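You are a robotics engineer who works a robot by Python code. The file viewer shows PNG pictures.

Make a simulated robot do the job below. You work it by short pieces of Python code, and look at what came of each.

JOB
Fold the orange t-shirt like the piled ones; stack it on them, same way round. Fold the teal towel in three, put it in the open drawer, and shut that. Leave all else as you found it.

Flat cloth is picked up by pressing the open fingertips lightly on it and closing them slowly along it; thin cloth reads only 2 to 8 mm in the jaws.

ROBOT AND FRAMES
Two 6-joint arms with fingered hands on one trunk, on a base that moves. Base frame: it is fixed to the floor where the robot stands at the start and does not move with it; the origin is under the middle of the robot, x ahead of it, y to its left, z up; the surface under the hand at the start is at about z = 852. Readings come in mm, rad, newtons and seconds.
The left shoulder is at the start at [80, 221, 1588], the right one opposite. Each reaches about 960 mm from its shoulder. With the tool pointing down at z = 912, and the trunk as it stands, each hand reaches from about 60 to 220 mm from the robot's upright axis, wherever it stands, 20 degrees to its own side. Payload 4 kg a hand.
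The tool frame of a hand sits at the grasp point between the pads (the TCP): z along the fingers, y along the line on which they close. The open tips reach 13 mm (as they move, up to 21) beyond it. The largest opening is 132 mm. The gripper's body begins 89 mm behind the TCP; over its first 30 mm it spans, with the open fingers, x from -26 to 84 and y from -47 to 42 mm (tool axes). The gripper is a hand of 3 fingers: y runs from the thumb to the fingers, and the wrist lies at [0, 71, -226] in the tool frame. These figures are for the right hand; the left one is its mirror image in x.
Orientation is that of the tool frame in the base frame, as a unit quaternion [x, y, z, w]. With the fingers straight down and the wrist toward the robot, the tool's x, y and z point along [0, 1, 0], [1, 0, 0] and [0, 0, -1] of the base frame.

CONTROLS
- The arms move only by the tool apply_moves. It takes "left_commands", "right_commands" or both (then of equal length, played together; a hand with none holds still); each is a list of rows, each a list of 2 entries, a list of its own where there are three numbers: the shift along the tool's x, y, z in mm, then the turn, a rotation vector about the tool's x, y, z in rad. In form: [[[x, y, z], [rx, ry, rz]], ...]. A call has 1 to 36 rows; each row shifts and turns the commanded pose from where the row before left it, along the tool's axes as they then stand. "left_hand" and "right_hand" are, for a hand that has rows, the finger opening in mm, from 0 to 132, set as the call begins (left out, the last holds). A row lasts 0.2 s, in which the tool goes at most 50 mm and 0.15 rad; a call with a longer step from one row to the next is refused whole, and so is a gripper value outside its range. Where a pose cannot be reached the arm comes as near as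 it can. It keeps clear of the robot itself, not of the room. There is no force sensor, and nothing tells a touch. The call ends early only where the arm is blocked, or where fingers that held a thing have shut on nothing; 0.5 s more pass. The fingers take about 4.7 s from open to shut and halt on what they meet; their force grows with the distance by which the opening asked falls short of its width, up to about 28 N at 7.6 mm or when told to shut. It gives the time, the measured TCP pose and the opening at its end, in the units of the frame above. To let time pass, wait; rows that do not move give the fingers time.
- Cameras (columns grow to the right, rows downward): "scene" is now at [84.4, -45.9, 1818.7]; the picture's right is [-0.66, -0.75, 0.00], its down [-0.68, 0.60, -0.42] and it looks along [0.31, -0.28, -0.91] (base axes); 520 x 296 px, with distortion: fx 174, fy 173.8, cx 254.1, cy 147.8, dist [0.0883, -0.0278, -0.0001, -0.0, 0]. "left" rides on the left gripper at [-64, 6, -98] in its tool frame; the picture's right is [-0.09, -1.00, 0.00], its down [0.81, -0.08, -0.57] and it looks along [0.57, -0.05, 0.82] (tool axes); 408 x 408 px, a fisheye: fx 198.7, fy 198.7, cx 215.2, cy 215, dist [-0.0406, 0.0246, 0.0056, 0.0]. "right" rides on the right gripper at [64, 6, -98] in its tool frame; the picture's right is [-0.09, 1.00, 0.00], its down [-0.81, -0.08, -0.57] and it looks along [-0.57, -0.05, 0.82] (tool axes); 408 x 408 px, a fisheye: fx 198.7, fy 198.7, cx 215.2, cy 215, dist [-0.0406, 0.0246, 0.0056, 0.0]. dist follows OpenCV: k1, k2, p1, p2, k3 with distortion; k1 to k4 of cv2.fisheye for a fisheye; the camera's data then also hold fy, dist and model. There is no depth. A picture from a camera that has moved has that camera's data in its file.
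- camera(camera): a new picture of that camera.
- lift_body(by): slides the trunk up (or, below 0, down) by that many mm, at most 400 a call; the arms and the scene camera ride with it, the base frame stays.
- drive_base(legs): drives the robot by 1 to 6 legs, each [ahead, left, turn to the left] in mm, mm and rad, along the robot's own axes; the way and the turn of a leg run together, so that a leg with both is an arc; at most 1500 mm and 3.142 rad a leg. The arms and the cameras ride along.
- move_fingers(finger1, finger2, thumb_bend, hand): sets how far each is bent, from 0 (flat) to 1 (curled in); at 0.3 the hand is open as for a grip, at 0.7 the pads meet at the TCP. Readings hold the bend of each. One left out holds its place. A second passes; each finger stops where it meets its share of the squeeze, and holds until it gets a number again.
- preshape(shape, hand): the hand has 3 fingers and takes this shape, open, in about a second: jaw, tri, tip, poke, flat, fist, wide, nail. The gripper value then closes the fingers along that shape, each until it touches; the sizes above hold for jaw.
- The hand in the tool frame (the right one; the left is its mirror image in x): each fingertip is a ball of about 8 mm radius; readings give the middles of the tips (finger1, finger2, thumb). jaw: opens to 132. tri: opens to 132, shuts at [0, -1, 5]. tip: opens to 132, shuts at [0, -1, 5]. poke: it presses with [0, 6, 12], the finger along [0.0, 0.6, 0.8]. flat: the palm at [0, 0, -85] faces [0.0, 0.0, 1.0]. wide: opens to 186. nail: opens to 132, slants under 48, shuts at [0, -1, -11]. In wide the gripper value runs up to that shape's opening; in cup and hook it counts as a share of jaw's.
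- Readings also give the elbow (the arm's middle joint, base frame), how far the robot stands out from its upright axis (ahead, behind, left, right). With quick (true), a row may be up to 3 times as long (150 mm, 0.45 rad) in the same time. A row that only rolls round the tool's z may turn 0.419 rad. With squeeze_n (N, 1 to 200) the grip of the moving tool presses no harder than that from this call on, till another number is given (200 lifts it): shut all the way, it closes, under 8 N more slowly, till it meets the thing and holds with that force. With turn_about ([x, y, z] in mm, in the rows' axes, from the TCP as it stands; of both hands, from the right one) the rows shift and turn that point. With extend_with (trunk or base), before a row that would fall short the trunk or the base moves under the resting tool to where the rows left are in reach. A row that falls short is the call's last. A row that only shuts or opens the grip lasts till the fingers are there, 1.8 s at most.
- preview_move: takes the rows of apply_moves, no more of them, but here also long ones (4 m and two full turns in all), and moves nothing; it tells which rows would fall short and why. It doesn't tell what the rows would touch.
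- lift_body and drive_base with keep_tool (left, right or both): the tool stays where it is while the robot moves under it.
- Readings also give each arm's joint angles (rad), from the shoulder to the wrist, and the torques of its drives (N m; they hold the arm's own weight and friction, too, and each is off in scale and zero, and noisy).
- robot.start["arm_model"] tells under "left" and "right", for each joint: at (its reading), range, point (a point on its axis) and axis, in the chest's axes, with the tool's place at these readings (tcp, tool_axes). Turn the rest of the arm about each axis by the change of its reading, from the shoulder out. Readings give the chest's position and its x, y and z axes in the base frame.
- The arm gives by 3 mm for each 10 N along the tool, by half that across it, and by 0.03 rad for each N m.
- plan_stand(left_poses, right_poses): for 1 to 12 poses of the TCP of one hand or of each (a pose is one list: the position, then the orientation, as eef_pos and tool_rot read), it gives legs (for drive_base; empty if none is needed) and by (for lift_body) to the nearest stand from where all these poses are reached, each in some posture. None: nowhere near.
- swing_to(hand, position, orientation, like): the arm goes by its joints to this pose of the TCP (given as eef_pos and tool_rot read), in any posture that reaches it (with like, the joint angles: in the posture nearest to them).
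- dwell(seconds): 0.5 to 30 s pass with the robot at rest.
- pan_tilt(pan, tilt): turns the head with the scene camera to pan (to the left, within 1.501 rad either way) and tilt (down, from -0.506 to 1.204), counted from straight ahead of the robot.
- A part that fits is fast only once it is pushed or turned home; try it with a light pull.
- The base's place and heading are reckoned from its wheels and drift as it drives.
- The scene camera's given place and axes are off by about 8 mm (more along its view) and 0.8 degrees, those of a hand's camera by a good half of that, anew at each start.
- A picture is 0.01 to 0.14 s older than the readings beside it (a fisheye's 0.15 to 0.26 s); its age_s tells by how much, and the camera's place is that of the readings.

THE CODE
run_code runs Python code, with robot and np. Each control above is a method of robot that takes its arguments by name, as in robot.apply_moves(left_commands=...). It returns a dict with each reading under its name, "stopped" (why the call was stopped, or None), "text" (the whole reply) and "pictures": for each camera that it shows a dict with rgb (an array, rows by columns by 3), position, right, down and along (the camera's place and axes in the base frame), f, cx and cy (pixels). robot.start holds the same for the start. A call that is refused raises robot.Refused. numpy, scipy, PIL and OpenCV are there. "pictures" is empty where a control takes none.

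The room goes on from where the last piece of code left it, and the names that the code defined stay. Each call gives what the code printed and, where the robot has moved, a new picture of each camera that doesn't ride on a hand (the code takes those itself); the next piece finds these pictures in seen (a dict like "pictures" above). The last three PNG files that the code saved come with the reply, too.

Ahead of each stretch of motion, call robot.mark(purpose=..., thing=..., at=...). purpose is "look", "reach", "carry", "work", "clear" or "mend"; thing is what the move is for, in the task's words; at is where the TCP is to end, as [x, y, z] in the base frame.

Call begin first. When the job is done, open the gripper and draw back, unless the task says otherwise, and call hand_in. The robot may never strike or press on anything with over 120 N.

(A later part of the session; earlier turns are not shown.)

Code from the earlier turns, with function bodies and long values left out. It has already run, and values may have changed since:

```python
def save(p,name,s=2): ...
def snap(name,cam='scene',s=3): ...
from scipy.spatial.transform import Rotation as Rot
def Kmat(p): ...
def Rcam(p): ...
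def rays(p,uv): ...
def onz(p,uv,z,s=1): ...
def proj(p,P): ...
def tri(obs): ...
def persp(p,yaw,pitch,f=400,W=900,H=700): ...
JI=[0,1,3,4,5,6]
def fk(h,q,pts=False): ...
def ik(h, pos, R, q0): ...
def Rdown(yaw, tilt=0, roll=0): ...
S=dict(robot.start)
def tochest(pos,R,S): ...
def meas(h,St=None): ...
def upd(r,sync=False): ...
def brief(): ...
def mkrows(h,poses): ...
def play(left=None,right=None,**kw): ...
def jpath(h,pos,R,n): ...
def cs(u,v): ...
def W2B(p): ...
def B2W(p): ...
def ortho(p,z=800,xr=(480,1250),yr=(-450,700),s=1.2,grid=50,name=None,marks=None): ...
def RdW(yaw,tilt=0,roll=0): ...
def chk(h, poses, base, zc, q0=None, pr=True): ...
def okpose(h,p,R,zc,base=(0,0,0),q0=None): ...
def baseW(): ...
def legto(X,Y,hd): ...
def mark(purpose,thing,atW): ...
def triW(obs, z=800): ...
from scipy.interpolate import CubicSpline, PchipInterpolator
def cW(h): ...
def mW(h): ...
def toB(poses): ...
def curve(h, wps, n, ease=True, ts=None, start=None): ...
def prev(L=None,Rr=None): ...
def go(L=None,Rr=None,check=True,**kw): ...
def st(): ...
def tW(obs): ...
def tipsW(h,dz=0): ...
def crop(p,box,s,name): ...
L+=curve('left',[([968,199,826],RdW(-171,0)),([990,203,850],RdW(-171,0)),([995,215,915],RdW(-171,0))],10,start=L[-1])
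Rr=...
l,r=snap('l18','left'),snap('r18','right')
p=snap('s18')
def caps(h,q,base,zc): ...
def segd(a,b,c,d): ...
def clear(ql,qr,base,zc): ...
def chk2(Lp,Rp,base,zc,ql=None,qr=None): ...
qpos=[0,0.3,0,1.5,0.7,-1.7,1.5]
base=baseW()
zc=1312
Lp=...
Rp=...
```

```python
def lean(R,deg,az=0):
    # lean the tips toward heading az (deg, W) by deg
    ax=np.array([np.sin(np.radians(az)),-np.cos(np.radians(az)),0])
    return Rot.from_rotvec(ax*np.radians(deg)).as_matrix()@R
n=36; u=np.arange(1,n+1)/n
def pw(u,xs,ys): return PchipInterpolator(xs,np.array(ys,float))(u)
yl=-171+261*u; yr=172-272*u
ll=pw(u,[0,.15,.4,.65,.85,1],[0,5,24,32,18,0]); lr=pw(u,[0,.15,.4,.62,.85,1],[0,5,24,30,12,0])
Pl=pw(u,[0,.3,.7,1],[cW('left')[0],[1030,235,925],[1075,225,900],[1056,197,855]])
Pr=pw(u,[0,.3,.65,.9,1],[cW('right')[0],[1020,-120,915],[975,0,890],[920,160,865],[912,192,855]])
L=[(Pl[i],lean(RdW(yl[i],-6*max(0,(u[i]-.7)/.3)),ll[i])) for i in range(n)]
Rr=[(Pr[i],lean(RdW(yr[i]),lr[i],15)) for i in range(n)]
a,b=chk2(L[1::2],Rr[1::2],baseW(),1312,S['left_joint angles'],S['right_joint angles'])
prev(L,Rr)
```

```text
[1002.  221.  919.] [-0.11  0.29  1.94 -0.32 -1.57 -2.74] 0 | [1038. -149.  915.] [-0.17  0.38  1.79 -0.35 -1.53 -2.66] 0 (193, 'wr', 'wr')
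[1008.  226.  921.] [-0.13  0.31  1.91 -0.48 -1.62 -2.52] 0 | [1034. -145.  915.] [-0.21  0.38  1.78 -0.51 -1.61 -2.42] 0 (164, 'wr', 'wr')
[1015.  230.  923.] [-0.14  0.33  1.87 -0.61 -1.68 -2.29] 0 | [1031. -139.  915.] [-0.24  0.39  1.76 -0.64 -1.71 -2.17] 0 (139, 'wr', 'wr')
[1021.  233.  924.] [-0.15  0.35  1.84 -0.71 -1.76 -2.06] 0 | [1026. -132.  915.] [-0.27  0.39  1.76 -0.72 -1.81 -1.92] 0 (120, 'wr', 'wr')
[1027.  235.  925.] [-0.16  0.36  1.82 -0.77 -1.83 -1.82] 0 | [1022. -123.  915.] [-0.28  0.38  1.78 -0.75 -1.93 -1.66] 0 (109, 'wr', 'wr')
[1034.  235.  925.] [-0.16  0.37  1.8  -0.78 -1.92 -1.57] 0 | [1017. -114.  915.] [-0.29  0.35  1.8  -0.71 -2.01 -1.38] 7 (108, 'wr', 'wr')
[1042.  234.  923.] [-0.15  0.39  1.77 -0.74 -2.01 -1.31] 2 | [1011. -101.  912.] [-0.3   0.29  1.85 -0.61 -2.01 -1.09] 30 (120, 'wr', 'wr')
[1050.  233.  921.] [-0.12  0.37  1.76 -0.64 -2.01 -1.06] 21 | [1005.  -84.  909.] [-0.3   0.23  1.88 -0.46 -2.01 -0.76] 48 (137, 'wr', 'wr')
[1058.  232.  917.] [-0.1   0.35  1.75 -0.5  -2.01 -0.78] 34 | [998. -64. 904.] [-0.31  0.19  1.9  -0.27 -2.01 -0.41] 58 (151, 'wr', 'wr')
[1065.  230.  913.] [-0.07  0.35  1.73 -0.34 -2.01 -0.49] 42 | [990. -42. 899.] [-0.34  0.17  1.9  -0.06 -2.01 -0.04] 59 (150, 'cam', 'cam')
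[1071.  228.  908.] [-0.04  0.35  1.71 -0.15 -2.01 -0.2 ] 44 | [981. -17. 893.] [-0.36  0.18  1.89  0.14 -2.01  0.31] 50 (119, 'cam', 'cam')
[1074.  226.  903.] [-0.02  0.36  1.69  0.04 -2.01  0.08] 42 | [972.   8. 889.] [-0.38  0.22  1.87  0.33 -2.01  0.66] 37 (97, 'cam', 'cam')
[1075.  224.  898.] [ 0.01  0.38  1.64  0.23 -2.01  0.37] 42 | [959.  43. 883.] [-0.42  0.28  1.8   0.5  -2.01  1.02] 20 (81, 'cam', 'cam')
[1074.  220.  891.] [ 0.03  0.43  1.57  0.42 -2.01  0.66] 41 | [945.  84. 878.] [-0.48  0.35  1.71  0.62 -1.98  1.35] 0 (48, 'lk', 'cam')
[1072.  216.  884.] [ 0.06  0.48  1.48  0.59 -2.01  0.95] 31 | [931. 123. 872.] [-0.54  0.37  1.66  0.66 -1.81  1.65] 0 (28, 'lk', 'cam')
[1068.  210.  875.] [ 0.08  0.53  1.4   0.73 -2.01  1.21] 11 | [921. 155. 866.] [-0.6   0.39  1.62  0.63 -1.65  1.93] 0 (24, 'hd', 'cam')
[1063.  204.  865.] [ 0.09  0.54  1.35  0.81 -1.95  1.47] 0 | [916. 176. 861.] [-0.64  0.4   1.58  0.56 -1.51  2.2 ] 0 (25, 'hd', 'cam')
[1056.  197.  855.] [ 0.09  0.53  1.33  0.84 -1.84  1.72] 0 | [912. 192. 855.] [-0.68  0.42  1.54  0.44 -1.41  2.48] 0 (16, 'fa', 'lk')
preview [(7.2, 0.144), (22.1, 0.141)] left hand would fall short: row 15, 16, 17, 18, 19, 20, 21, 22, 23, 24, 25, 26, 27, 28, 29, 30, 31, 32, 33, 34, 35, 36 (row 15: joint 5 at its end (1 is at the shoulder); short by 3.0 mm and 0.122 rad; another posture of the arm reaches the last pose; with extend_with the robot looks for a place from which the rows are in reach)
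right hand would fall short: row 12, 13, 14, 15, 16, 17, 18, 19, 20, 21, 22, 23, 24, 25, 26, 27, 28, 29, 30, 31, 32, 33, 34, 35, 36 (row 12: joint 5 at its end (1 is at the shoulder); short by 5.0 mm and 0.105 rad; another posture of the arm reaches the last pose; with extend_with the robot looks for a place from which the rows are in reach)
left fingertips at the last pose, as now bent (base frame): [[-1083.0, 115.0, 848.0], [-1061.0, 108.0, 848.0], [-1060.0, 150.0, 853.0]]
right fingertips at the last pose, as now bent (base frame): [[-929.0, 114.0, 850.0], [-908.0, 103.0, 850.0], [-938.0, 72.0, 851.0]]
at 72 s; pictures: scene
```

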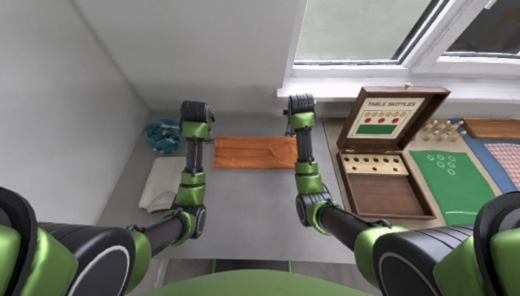

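```python
ll=pw(u,[0,.15,.4,.65,.85,1],[0,8,43,54,33,0]); lr=pw(u,[0,.15,.4,.58,.85,1],[0,12,52,54,15,0])
n=36
def retime(poses_fn,n):
    uu=np.linspace(0,1,401); Rs=[poses_fn(x)[1] for x in uu]
    d=np.r_[0,np.cumsum([Rot.from_matrix(Rs[i].T@Rs[i+1]).magnitude() for i in range(400)])]
    return [poses_fn(x) for x in np.interp(np.arange(1,n+1)/n*d[-1],d,uu)]
pl0,pr0=cW('left')[0],cW('right')[0]
fl=lambda x:(pw(x,[0,.3,.7,1],[pl0,[1030,235,925],[1075,228,905],[1056,197,855]]),lean(RdW(-171+261*x,-6*max(0,(x-.7)/.3)),pw(x,[0,.15,.4,.65,.85,1],[0,8,43,54,33,0])))
fr=lambda x:(pw(x,[0,.3,.65,.9,1],[pr0,[1030,-120,915],[985,0,890],[920,160,865],[912,192,855]]),lean(RdW(172-272*x),pw(x,[0,.15,.4,.58,.85,1],[0,12,52,54,15,0]),15))
L=retime(fl,36); Rr=retime(fr,36)
a,b=chk2(L[1::2],Rr[1::2],baseW(),1312,S['left_joint angles'],S['right_joint angles'])
prev(L,Rr)
print(min((p+R@np.array([0,s*50,0]))[2] for p,R in L+Rr for s in(-1,1)))
```

```text
[1002.  221.  919.] [-0.11  0.28  1.94 -0.34 -1.56 -2.71] 0 | [1039. -148.  915.] [-0.17  0.36  1.81 -0.36 -1.5  -2.63] 0 (192, 'wr', 'wr')
[1009.  227.  922.] [-0.13  0.29  1.92 -0.51 -1.6  -2.46] 0 | [1038. -144.  915.] [-0.21  0.34  1.83 -0.52 -1.54 -2.34] 0 (165, 'wr', 'wr')
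[1016.  231.  923.] [-0.15  0.29  1.91 -0.65 -1.64 -2.2 ] 0 | [1036. -138.  915.] [-0.24  0.31  1.85 -0.64 -1.6  -2.05] 0 (143, 'wr', 'wr')
[1022.  234.  925.] [-0.16  0.27  1.92 -0.74 -1.67 -1.92] 0 | [1034. -131.  915.] [-0.26  0.26  1.9  -0.7  -1.64 -1.75] 0 (132, 'wr', 'wr')
[1028.  235.  925.] [-0.17  0.24  1.94 -0.79 -1.69 -1.63] 0 | [1031. -124.  915.] [-0.28  0.19  1.95 -0.7  -1.65 -1.44] 0 (129, 'wr', 'wr')
[1035.  235.  925.] [-0.18  0.21  1.95 -0.78 -1.72 -1.34] 0 | [1029. -116.  915.] [-0.29  0.13  1.99 -0.66 -1.65 -1.13] 0 (131, 'wr', 'wr')
[1043.  235.  924.] [-0.17  0.2   1.95 -0.72 -1.77 -1.06] 0 | [1024. -104.  913.] [-0.31  0.1   2.02 -0.57 -1.69 -0.84] 0 (137, 'wr', 'wr')
[1052.  234.  921.] [-0.14  0.22  1.92 -0.6  -1.84 -0.8 ] 0 | [1018.  -86.  909.] [-0.32  0.1   2.01 -0.43 -1.79 -0.57] 0 (141, 'wr', 'wr')
[1060.  233.  918.] [-0.11  0.22  1.91 -0.44 -1.87 -0.54] 0 | [1009.  -64.  904.] [-0.33  0.11  2.01 -0.26 -1.86 -0.29] 0 (150, 'wr', 'wr')
[1068.  231.  914.] [-0.07  0.23  1.89 -0.26 -1.88 -0.29] 0 | [1000.  -39.  898.] [-0.35  0.1   2.01 -0.07 -1.87  0.01] 0 (139, 'cam', 'cam')
[1073.  230.  910.] [-0.03  0.23  1.88 -0.06 -1.87 -0.05] 0 | [990. -13. 893.] [-0.37  0.11  2.    0.12 -1.87  0.3 ] 0 (117, 'cam', 'cam')
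[1075.  228.  905.] [ 0.01  0.25  1.85  0.14 -1.88  0.19] 0 | [980.  14. 888.] [-0.39  0.16  1.95  0.29 -1.91  0.61] 0 (99, 'cam', 'cam')
[1074.  225.  899.] [ 0.04  0.3   1.79  0.32 -1.94  0.43] 0 | [966.  46. 883.] [-0.43  0.22  1.88  0.45 -1.93  0.94] 0 (84, 'cam', 'cam')
[1073.  221.  892.] [ 0.07  0.35  1.71  0.49 -1.98  0.69] 0 | [950.  83. 878.] [-0.48  0.29  1.79  0.57 -1.88  1.28] 0 (55, 'lk', 'cam')
[1070.  215.  883.] [ 0.09  0.39  1.63  0.64 -1.96  0.96] 0 | [934. 120. 872.] [-0.54  0.34  1.71  0.63 -1.78  1.6 ] 0 (27, 'lk', 'cam')
[1066.  209.  874.] [ 0.1   0.44  1.54  0.75 -1.93  1.22] 0 | [922. 153. 867.] [-0.6   0.37  1.65  0.62 -1.64  1.9 ] 0 (15, 'lk', 'cam')
[1062.  203.  864.] [ 0.1   0.49  1.44  0.81 -1.89  1.48] 0 | [916. 176. 861.] [-0.64  0.39  1.59  0.56 -1.51  2.19] 0 (19, 'hd', 'cam')
[1056.  197.  855.] [ 0.09  0.53  1.33  0.84 -1.84  1.72] 0 | [912. 192. 855.] [-0.68  0.42  1.54  0.44 -1.41  2.48] 0 (16, 'fa', 'lk')
preview [(6.3, 0.141), (20.5, 0.145)] every row is in reach
849.7735768366172
at 72 s; pictures: scene
```

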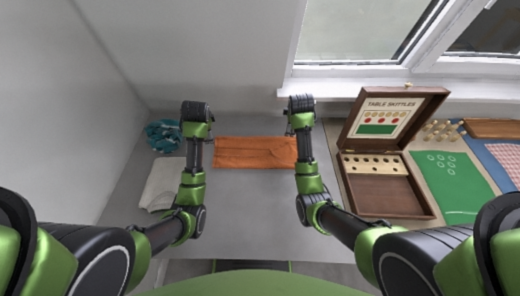

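```python
mark('reach','orange t-shirt',[1056,197,814])
go(L,Rr,check=False,left_hand=34,right_hand=34); st()
l,r=snap('l19','left'),snap('r19','right')
save(l,'c.png')
ortho(l,806,(860,1110),(110,280),3.5,name='a.png',marks=list(tipsW('left'))+list(tipsW('right')))
ortho(r,806,(860,1110),(110,280),3.5,name='b.png',marks=list(tipsW('left'))+list(tipsW('right')))
```

```text
left W [1056.39  196.41  854.3 ] err [ 0.39 -0.59 -0.7 ] roterr 0.001 w 33.4 tips [[-12.0, 24.9, 5.7], [12.2, 25.6, 5.0], [-0.1, -25.3, 4.3]] tip z [838.02 838.64 844.68] 
   q [ 0.1   0.51  1.38  0.84 -1.86  1.73] tq [ 0.06 15.98  4.78  0.58  0.08 -0.19]
right W [911.93 191.69 854.7 ] err [-0.07 -0.31 -0.3 ] roterr 0.002 w 34.2 tips [[12.5, 24.0, 5.4], [-12.5, 24.4, 5.6], [0.0, -25.5, 3.9]] tip z [841.29 841.14 842.79] 
   q [-0.69  0.4   1.57  0.43 -1.42  2.5 ] tq [-0.77 15.36  6.9   0.24  0.21  0.03]
t 80.8 base [420.79  14.47   0.14] chest z 1311.9 stopped None
at 81 s; pictures: scene, c.png, a.png, b.png
```

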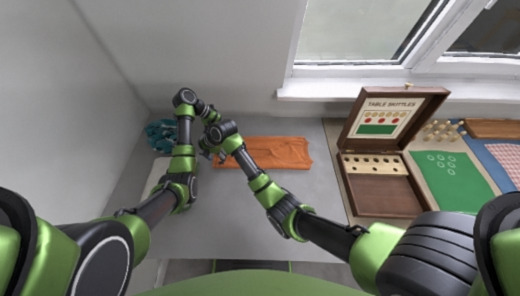

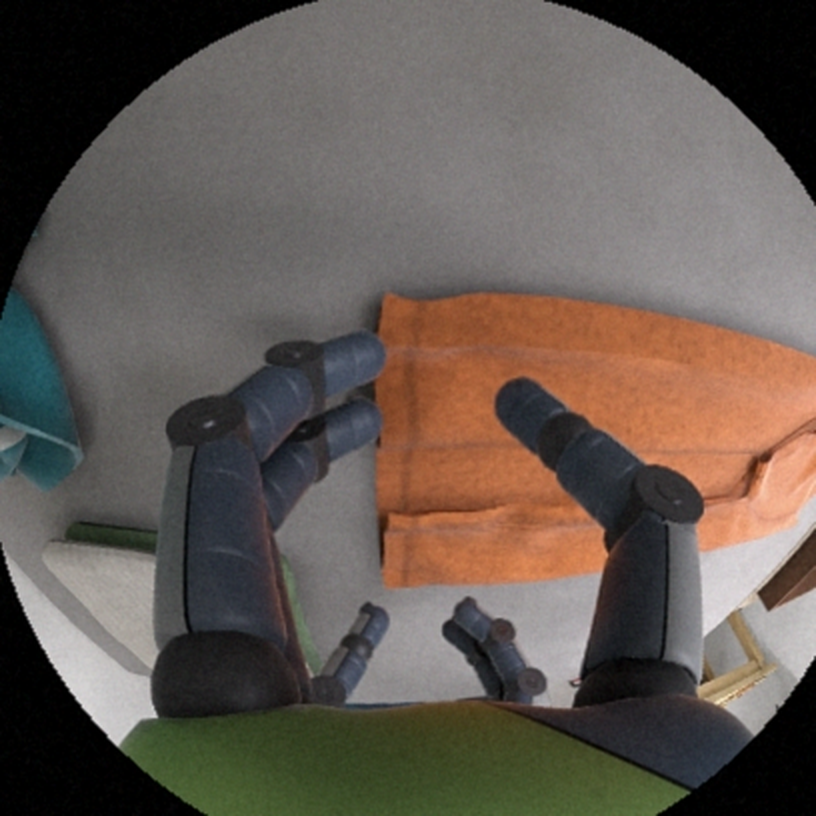

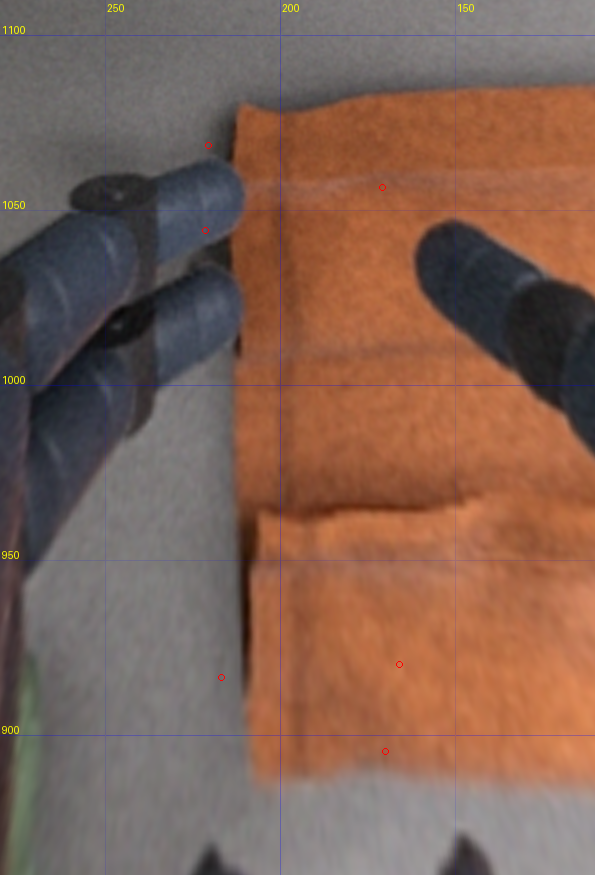

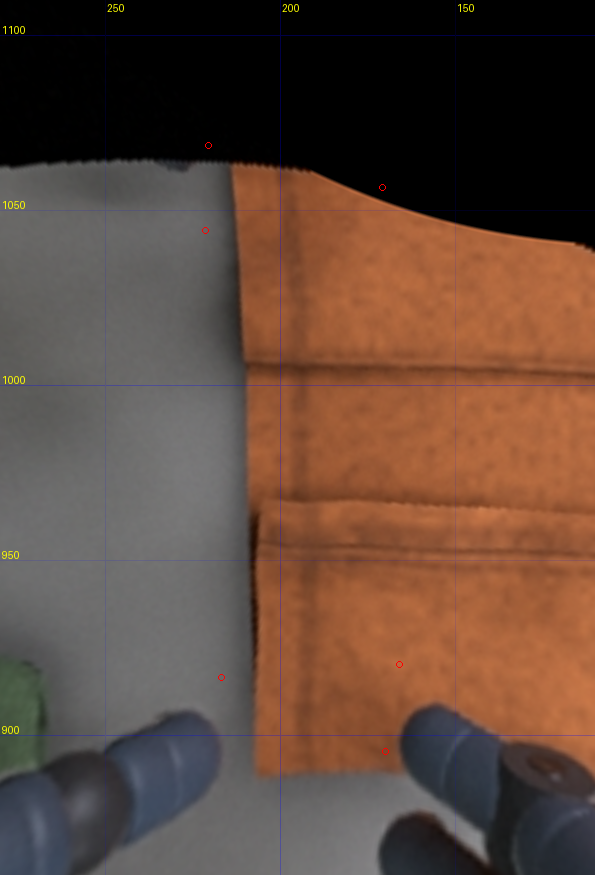

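```python
L=curve('left',[([1056,194,812.5],RdW(90,-4))],5)
Rr=curve('right',[([914,189,812.5],RdW(-100,3))],5)
chk2(L[-1:],Rr[-1:],baseW(),1312,S['left_joint angles'],S['right_joint angles'])
go(L,Rr); st()
mark('work','orange t-shirt',[1056,-215,838])
L=curve('left',[([1056,178,812.5],RdW(90,-4))],6,ease=False)
Rr=curve('right',[([912,173,812.5],RdW(-100,3))],6,ease=False)
go(L+[L[-1]]*2,Rr+[Rr[-1]]*2,check=False,left_hand=0,right_hand=0); st()
l,r=snap('l20','left'),snap('r20','right')
```

```text
[1056.  194.  812.] [ 0.07  0.52  1.24  0.78 -1.76  1.65] 0 | [914. 189. 812.] [-0.69  0.42  1.42  0.42 -1.34  2.45] 0 (18, 'fa', 'lk')
preview [(10.6, 0.009), (10.6, 0.013)] every row is in reach
left W [1056.15  193.5   816.2 ] err [ 0.15 -0.5   3.7 ] roterr 0.002 w 34.0 tips [[-12.3, 24.9, 4.9], [12.2, 25.6, 5.0], [-0.1, -25.3, 4.3]] tip z [801.61 801.45 805.65] 
   q [ 0.08  0.49  1.3   0.78 -1.78  1.67] tq [-0.99 12.57  2.18  0.39 -0.06 -0.24]
right W [913.89 189.48 815.8 ] err [-0.11  0.48  3.3 ] roterr 0.005 w 34.8 tips [[12.5, 24.0, 5.4], [-12.5, 24.4, 5.6], [0.0, -25.5, 3.9]] tip z [803.72 803.43 802.57] 
   q [-0.7   0.41  1.46  0.4  -1.35  2.46] tq [-0.46 12.9   3.76 -0.19  0.02 -0.06]
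t 82.3 base [420.79  14.47   0.14] chest z 1312.3 stopped None
left W [1056.71  177.42  816.4 ] err [ 0.71 -0.58  3.9 ] roterr 0.002 w 1.5 tips [[-12.8, 7.9, 5.5], [11.7, 7.0, 6.8], [0.1, -15.0, 4.6]] tip z [802.37 801.11 804.87] 
   q [ 0.05  0.49  1.3   0.79 -1.76  1.68] tq [-0.77 12.22  2.2   0.12  0.14 -0.27]
right W [912.19 172.9  816.6 ] err [ 0.19 -0.1   4.1 ] roterr 0.006 w 2.3 tips [[12.9, 7.5, 5.4], [-11.5, 7.5, 4.1], [0.0, -11.7, 3.1]] tip z [803.68 804.86 804.87] 
   q [-0.68  0.38  1.51  0.41 -1.38  2.45] tq [-1.34 11.34  3.44 -0.03  0.1  -0.03]
t 84.6 base [420.79  14.47   0.14] chest z 1312.0 stopped None
at 85 s; pictures: scene, l20.png, r20.png
```

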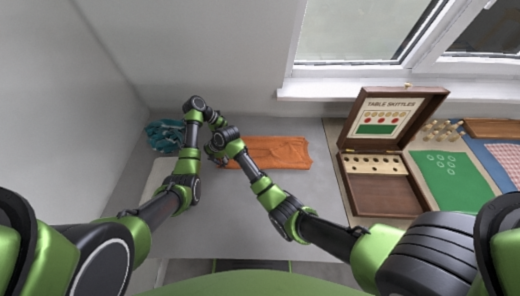

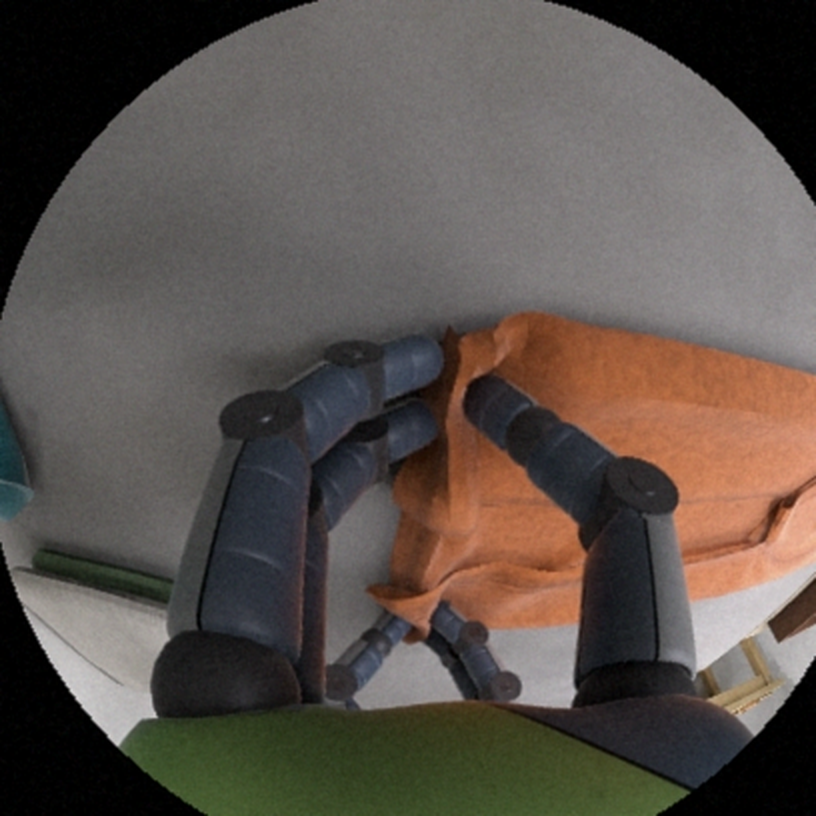

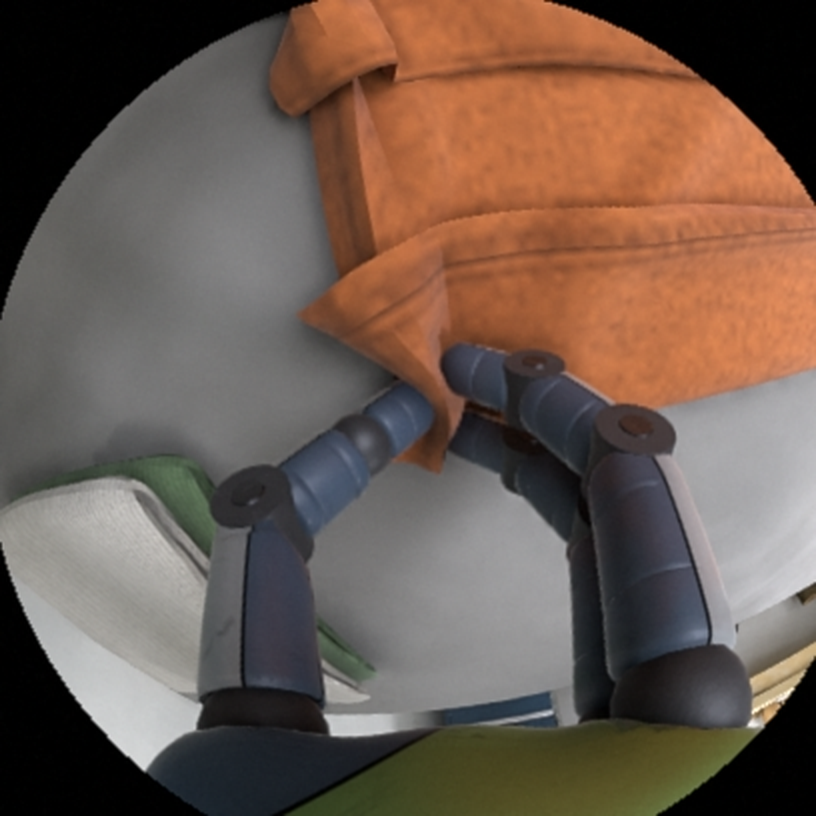

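```python
L=curve('left',[([1056,168,845],RdW(90,-5,-1)),([1056,115,915],RdW(90,-8,-6)),([1056,20,970],RdW(90,-6,-11))],11)
Rr=curve('right',[([912,164,845],RdW(-100,1,2)),([912,112,915],RdW(-100,0,9)),([912,17,970],RdW(-100,0,17))],11)
a,b=chk2(L[::2],Rr[::2],baseW(),1312,S['left_joint angles'],S['right_joint angles'])
go(L,Rr); st()
l,r=snap('l21','left'),snap('r21','right'); p=snap('s21')
```

```text
[1056.  175.  826.] [ 0.04  0.51  1.29  0.79 -1.76  1.7 ] 0 | [912. 170. 826.] [-0.66  0.38  1.53  0.42 -1.39  2.44] 0 (20, 'fa', 'lk')
[1056.  160.  861.] [ 0.02  0.51  1.39  0.82 -1.79  1.77] 0 | [912. 156. 862.] [-0.65  0.35  1.67  0.41 -1.46  2.45] 0 (18, 'fa', 'lk')
[1056.  129.  902.] [-0.02  0.51  1.5   0.85 -1.79  1.86] 0 | [912. 125. 902.] [-0.61  0.32  1.84  0.39 -1.55  2.43] 0 (22, 'fa', 'lk')
[1056.   90.  935.] [-0.09  0.52  1.58  0.83 -1.77  1.94] 0 | [912.  87. 935.] [-0.57  0.28  1.99  0.38 -1.64  2.4 ] 0 (28, 'fa', 'lk')
[1056.   51.  958.] [-0.18  0.54  1.62  0.78 -1.74  2.  ] 0 | [912.  48. 958.] [-0.5   0.25  2.12  0.39 -1.71  2.35] 0 (30, 'lk', 'cam')
[1056.   20.  970.] [-0.24  0.56  1.63  0.73 -1.72  2.04] 0 | [912.  17. 970.] [-0.45  0.22  2.19  0.41 -1.75  2.3 ] 0 (30, 'lk', 'cam')
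preview [(26.5, 0.03), (26.5, 0.036)] every row is in reach
left W [1056.24   18.44  969.7 ] err [ 0.24 -1.56 -0.3 ] roterr 0.008 w 3.1 tips [[-11.7, 4.7, 5.1], [12.1, 5.0, 5.3], [-0.1, -12.8, 2.9]] tip z [958.42 953.69 960.3 ] 
   q [-0.24  0.54  1.68  0.74 -1.73  2.05] tq [ 1.5  16.91  4.8   0.62  0.4  -0.43]
right W [911.71  16.96 970.5 ] err [-0.29 -0.04  0.5 ] roterr 0.004 w 2.4 tips [[12.9, 7.5, 5.4], [-11.9, 5.1, 5.7], [-0.2, -8.5, 3.1]] tip z [961.07 953.6  959.47] 
   q [-0.47  0.21  2.22  0.4  -1.76  2.32] tq [-1.71 11.4   6.07  0.1   0.38  0.17]
t 88.5 base [420.79  14.47   0.14] chest z 1311.9 stopped None
at 89 s; pictures: scene, l21.png, r21.png, s21.png
```

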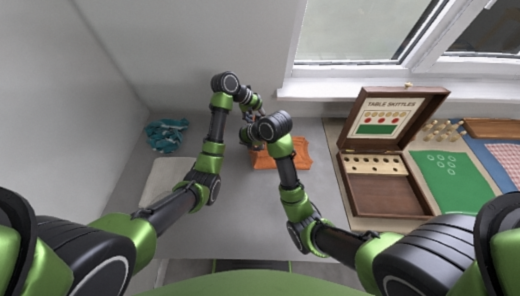

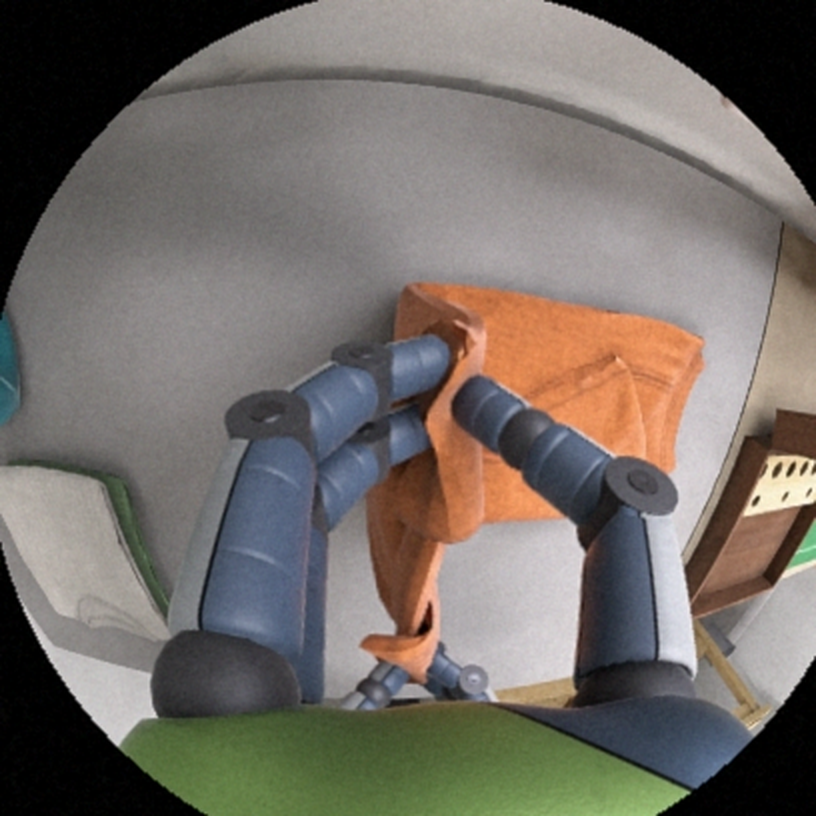

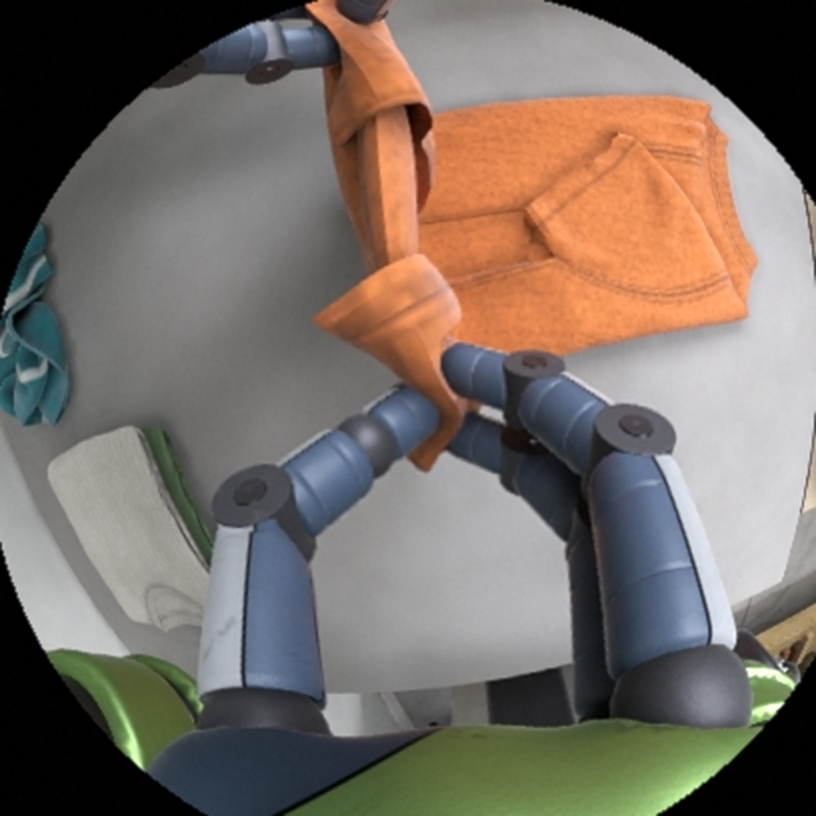

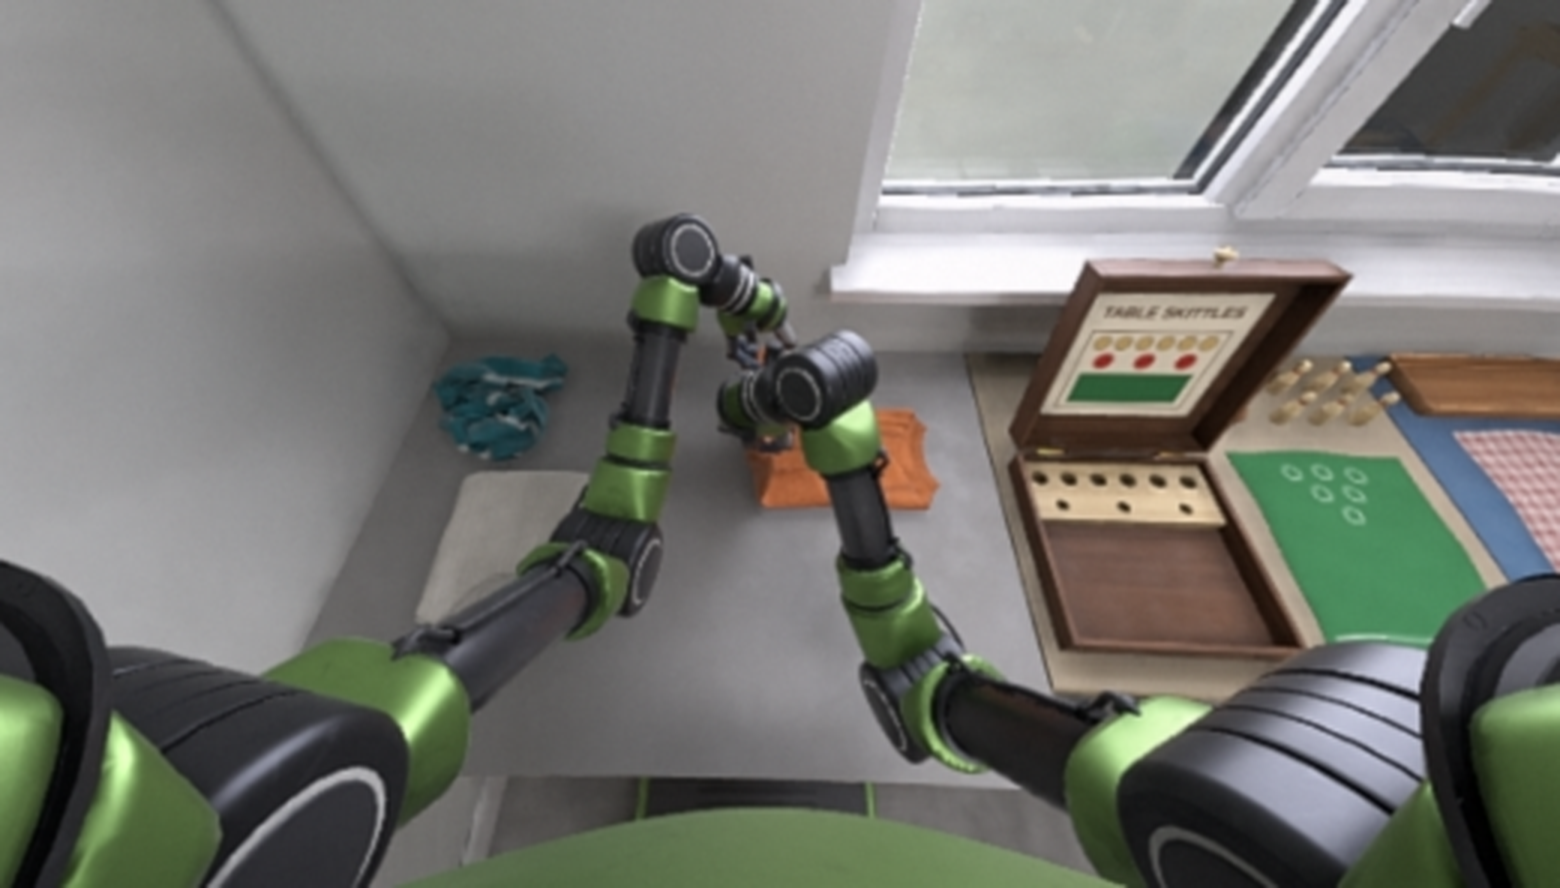

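```python
L=curve('left',[([1056,-60,968],RdW(90,-3,-13)),([1056,-150,915],RdW(90,0,-13)),([1056,-208,840],RdW(90,3,-11))],13)
Rr=curve('right',[([912,-63,968],RdW(-100,0,18)),([912,-153,915],RdW(-100,0,16)),([912,-211,840],RdW(-100,-3,11))],13)
a,b=chk2(L[::2],Rr[::2],baseW(),1312,S['left_joint angles'],S['right_joint angles'])
go(L,Rr); st()
l,r=snap('l22','left'),snap('r22','right'); p=snap('s22')
ortho(l,812,(840,1130),(-330,50),3,name='a.png');ortho(r,812,(840,1130),(-330,50),3,name='b.png');save(r,'c.png')
```

```text
[1056.    6.  970.] [-0.27  0.57  1.62  0.71 -1.7   2.05] 0 | [912.   3. 970.] [-0.41  0.21  2.21  0.43 -1.76  2.28] 0 (30, 'lk', 'cam')
[1056.  -32.  969.] [-0.35  0.59  1.58  0.64 -1.65  2.07] 0 | [912. -35. 969.] [-0.32  0.17  2.26  0.49 -1.79  2.22] 0 (27, 'lk', 'cam')
[1056.  -78.  964.] [-0.44  0.63  1.5   0.57 -1.58  2.1 ] 0 | [912. -81. 964.] [-0.19  0.13  2.29  0.57 -1.83  2.14] 0 (25, 'lk', 'cam')
[1056. -126.  936.] [-0.52  0.66  1.35  0.51 -1.46  2.1 ] 0 | [ 912. -129.  936.] [-0.05  0.08  2.26  0.64 -1.83  2.02] 0 (22, 'lk', 'cam')
[1056. -164.  901.] [-0.58  0.71  1.17  0.47 -1.34  2.09] 0 | [ 912. -167.  901.] [ 0.08  0.04  2.19  0.7  -1.81  1.9 ] 0 (20, 'lk', 'cam')
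[1056. -191.  867.] [-0.62  0.77  0.97  0.45 -1.22  2.07] 0 | [ 912. -194.  867.] [ 0.17  0.02  2.1   0.76 -1.8   1.81] 0 (19, 'lk', 'cam')
[1056. -208.  840.] [-0.64  0.83  0.78  0.46 -1.11  2.04] 0 | [ 912. -211.  840.] [ 0.22  0.02  2.02  0.78 -1.79  1.74] 0 (18, 'lk', 'cam')
preview [(28.7, 0.018), (28.7, 0.025)] every row is in reach
left W [1055.9  -209.17  840.3 ] err [-0.1  -1.17  0.3 ] roterr 0.009 w 3.1 tips [[-11.9, 5.5, 4.5], [12.1, 5.0, 5.3], [0.3, -12.0, 1.8]] tip z [830.48 824.97 829.92] 
   q [-0.65  0.78  0.89  0.44 -1.15  2.07] tq [ 0.53 20.89  5.73  0.32  0.43 -0.26]
right W [ 911.83 -211.46  840.6 ] err [-0.17 -0.46  0.6 ] roterr 0.005 w 2.4 tips [[12.9, 7.5, 5.4], [-11.9, 5.1, 5.7], [-0.2, -8.5, 3.1]] tip z [829.33 824.53 829.95] 
   q [ 0.22 -0.01  2.05  0.78 -1.8   1.75] tq [-1.19  8.    6.32  0.36  0.08  0.1 ]
t 92.6 base [420.79  14.47   0.14] chest z 1311.9 stopped None
at 93 s; pictures: scene, a.png, b.png, c.png
```

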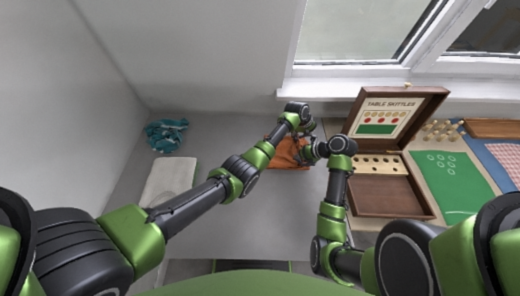

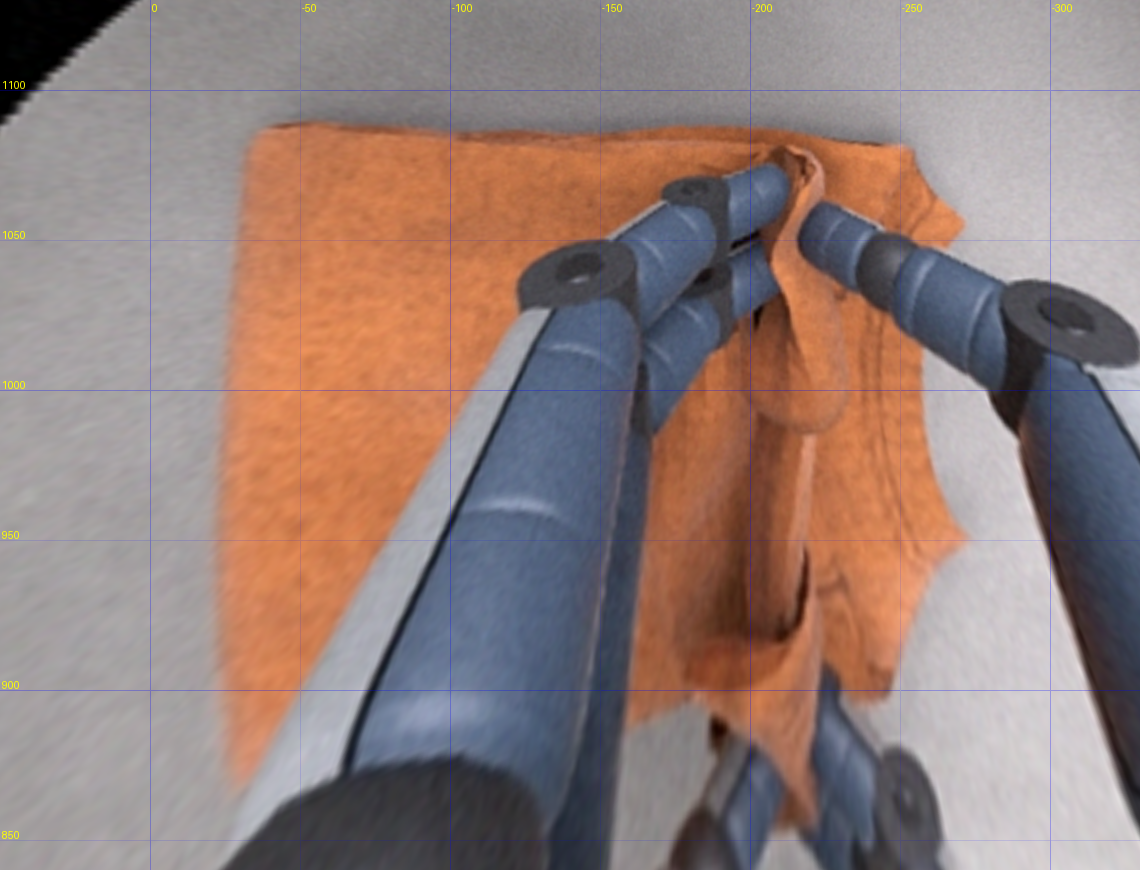

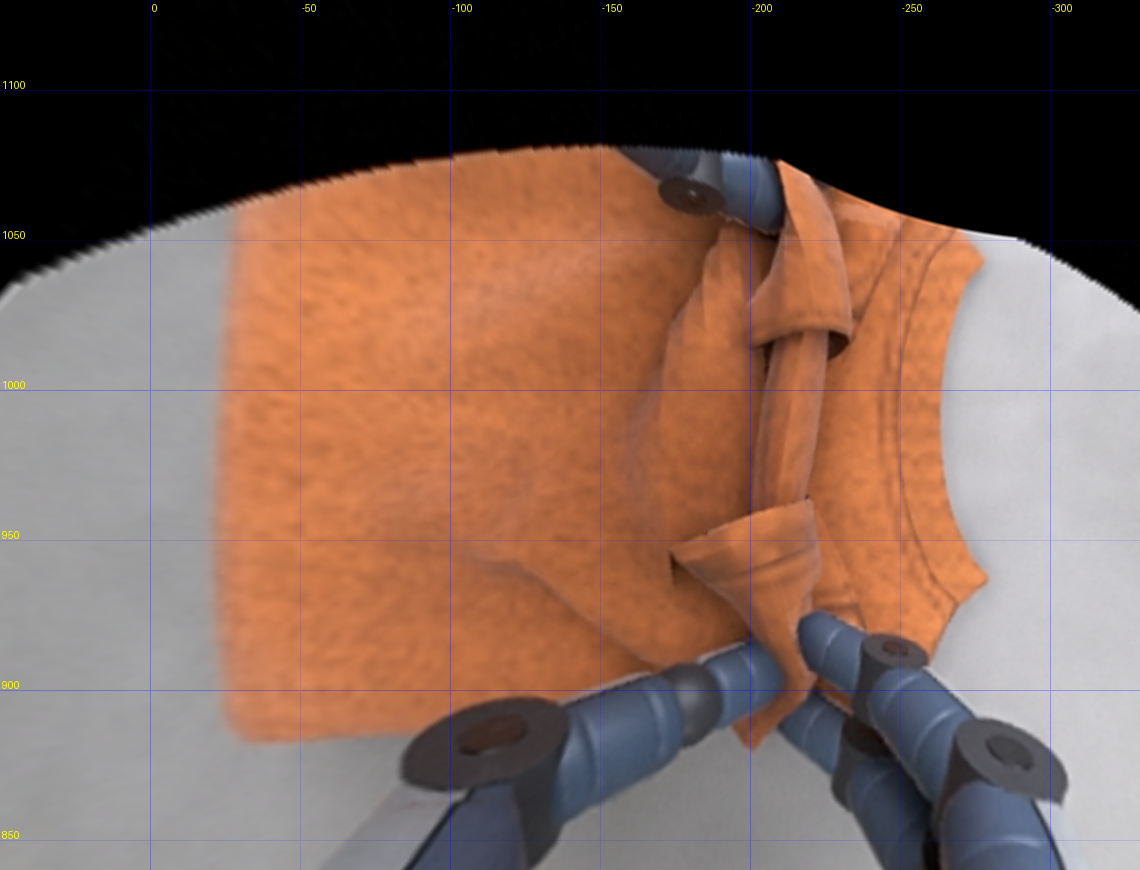

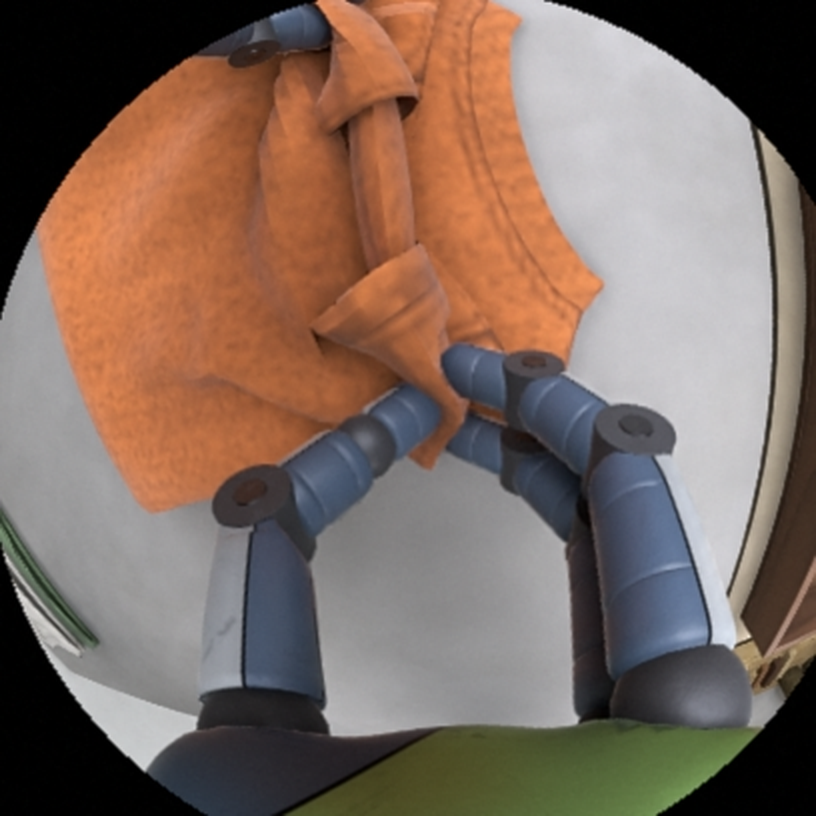

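```python
mark('clear','orange t-shirt',[1056,-230,905])
L=curve('left',[([1055,-217,836],RdW(90,0,-10))],4,ease=False)
Rr=curve('right',[([916,-220,836],RdW(-100,0,10))],4,ease=False)
L+=curve('left',[([1054,-266,836],RdW(90,-3,-19)),([1054,-276,858],RdW(90,-3,-19)),([1056,-215,915],RdW(90,-3,-14))],11,start=L[-1])
Rr+=curve('right',[([917,-269,836],RdW(-100,3,17)),([915,-279,858],RdW(-100,3,19)),([912,-218,915],RdW(-100,0,17))],11,start=Rr[-1])
a,b=chk2(L[::2],Rr[::2],baseW(),1312,S['left_joint angles'],S['right_joint angles'])
go(L,Rr,left_hand=24,right_hand=24); st()
l,r=snap('l23','left'),snap('r23','right'); p=snap('s23')
ortho(l,812,(840,1130),(-330,50),3,name='a.png');ortho(r,812,(840,1130),(-330,50),3,name='b.png');save(r,'c.png')
```

```text
[1056. -210.  839.] [-0.64  0.83  0.78  0.47 -1.1   2.03] 0 | [ 913. -213.  839.] [ 0.22  0.02  2.01  0.77 -1.8   1.74] 0 (16, 'lk', 'cam')
[1055. -215.  837.] [-0.64  0.83  0.76  0.5  -1.09  2.02] 0 | [ 915. -218.  837.] [ 0.22  0.03  2.    0.74 -1.81  1.73] 0 (14, 'lk', 'cam')
[1055. -229.  836.] [-0.66  0.84  0.74  0.51 -1.03  2.01] 0 | [ 916. -232.  836.] [ 0.24  0.03  2.    0.73 -1.81  1.7 ] 0 (10, 'lk', 'cam')
[1054. -257.  836.] [-0.7   0.84  0.73  0.49 -0.92  2.  ] 0 | [ 917. -260.  836.] [ 0.3   0.01  2.01  0.71 -1.8   1.6 ] 0 (4, 'lk', 'cam')
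[1054. -276.  854.] [-0.73  0.85  0.75  0.45 -0.9   2.03] 0 | [ 915. -279.  854.] [ 0.35  0.01  2.07  0.72 -1.82  1.55] 0 (6, 'lk', 'cam')
[1054. -269.  882.] [-0.71  0.84  0.84  0.45 -1.01  2.07] 0 | [ 913. -271.  882.] [ 0.34  0.03  2.13  0.75 -1.88  1.63] 0 (12, 'lk', 'cam')
[1055. -244.  903.] [-0.68  0.81  0.97  0.46 -1.14  2.1 ] 0 | [ 912. -247.  903.] [ 0.29  0.05  2.18  0.76 -1.9   1.73] 0 (18, 'lk', 'cam')
[1056. -215.  915.] [-0.64  0.77  1.09  0.48 -1.24  2.11] 0 | [ 912. -218.  915.] [ 0.21  0.05  2.21  0.76 -1.89  1.82] 0 (22, 'lk', 'cam')
preview [(19.3, 0.048), (19.5, 0.04)] every row is in reach
left W [1055.53 -216.31  914.7 ] err [-0.47 -1.31 -0.3 ] roterr 0.002 w 26.1 tips [[-12.5, 19.9, 5.0], [11.8, 20.0, 4.0], [0.1, -20.6, 3.2]] tip z [903.85 898.92 904.65] 
   q [-0.64  0.73  1.16  0.47 -1.26  2.13] tq [ 0.6  20.53  5.46  0.48  0.28 -0.24]
right W [ 911.79 -217.97  915.2 ] err [-0.21  0.03  0.2 ] roterr 0.004 w 23.1 tips [[11.7, 19.8, 5.2], [-11.9, 20.0, 5.2], [0.2, -20.0, 4.1]] tip z [905.66 898.7  903.37] 
   q [ 0.21  0.03  2.25  0.75 -1.89  1.83] tq [-1.65  8.73  6.41  0.4   0.28  0.08]
t 96.2 base [420.79  14.47   0.14] chest z 1311.9 stopped None
at 96 s; pictures: scene, a.png, b.png, c.png
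```

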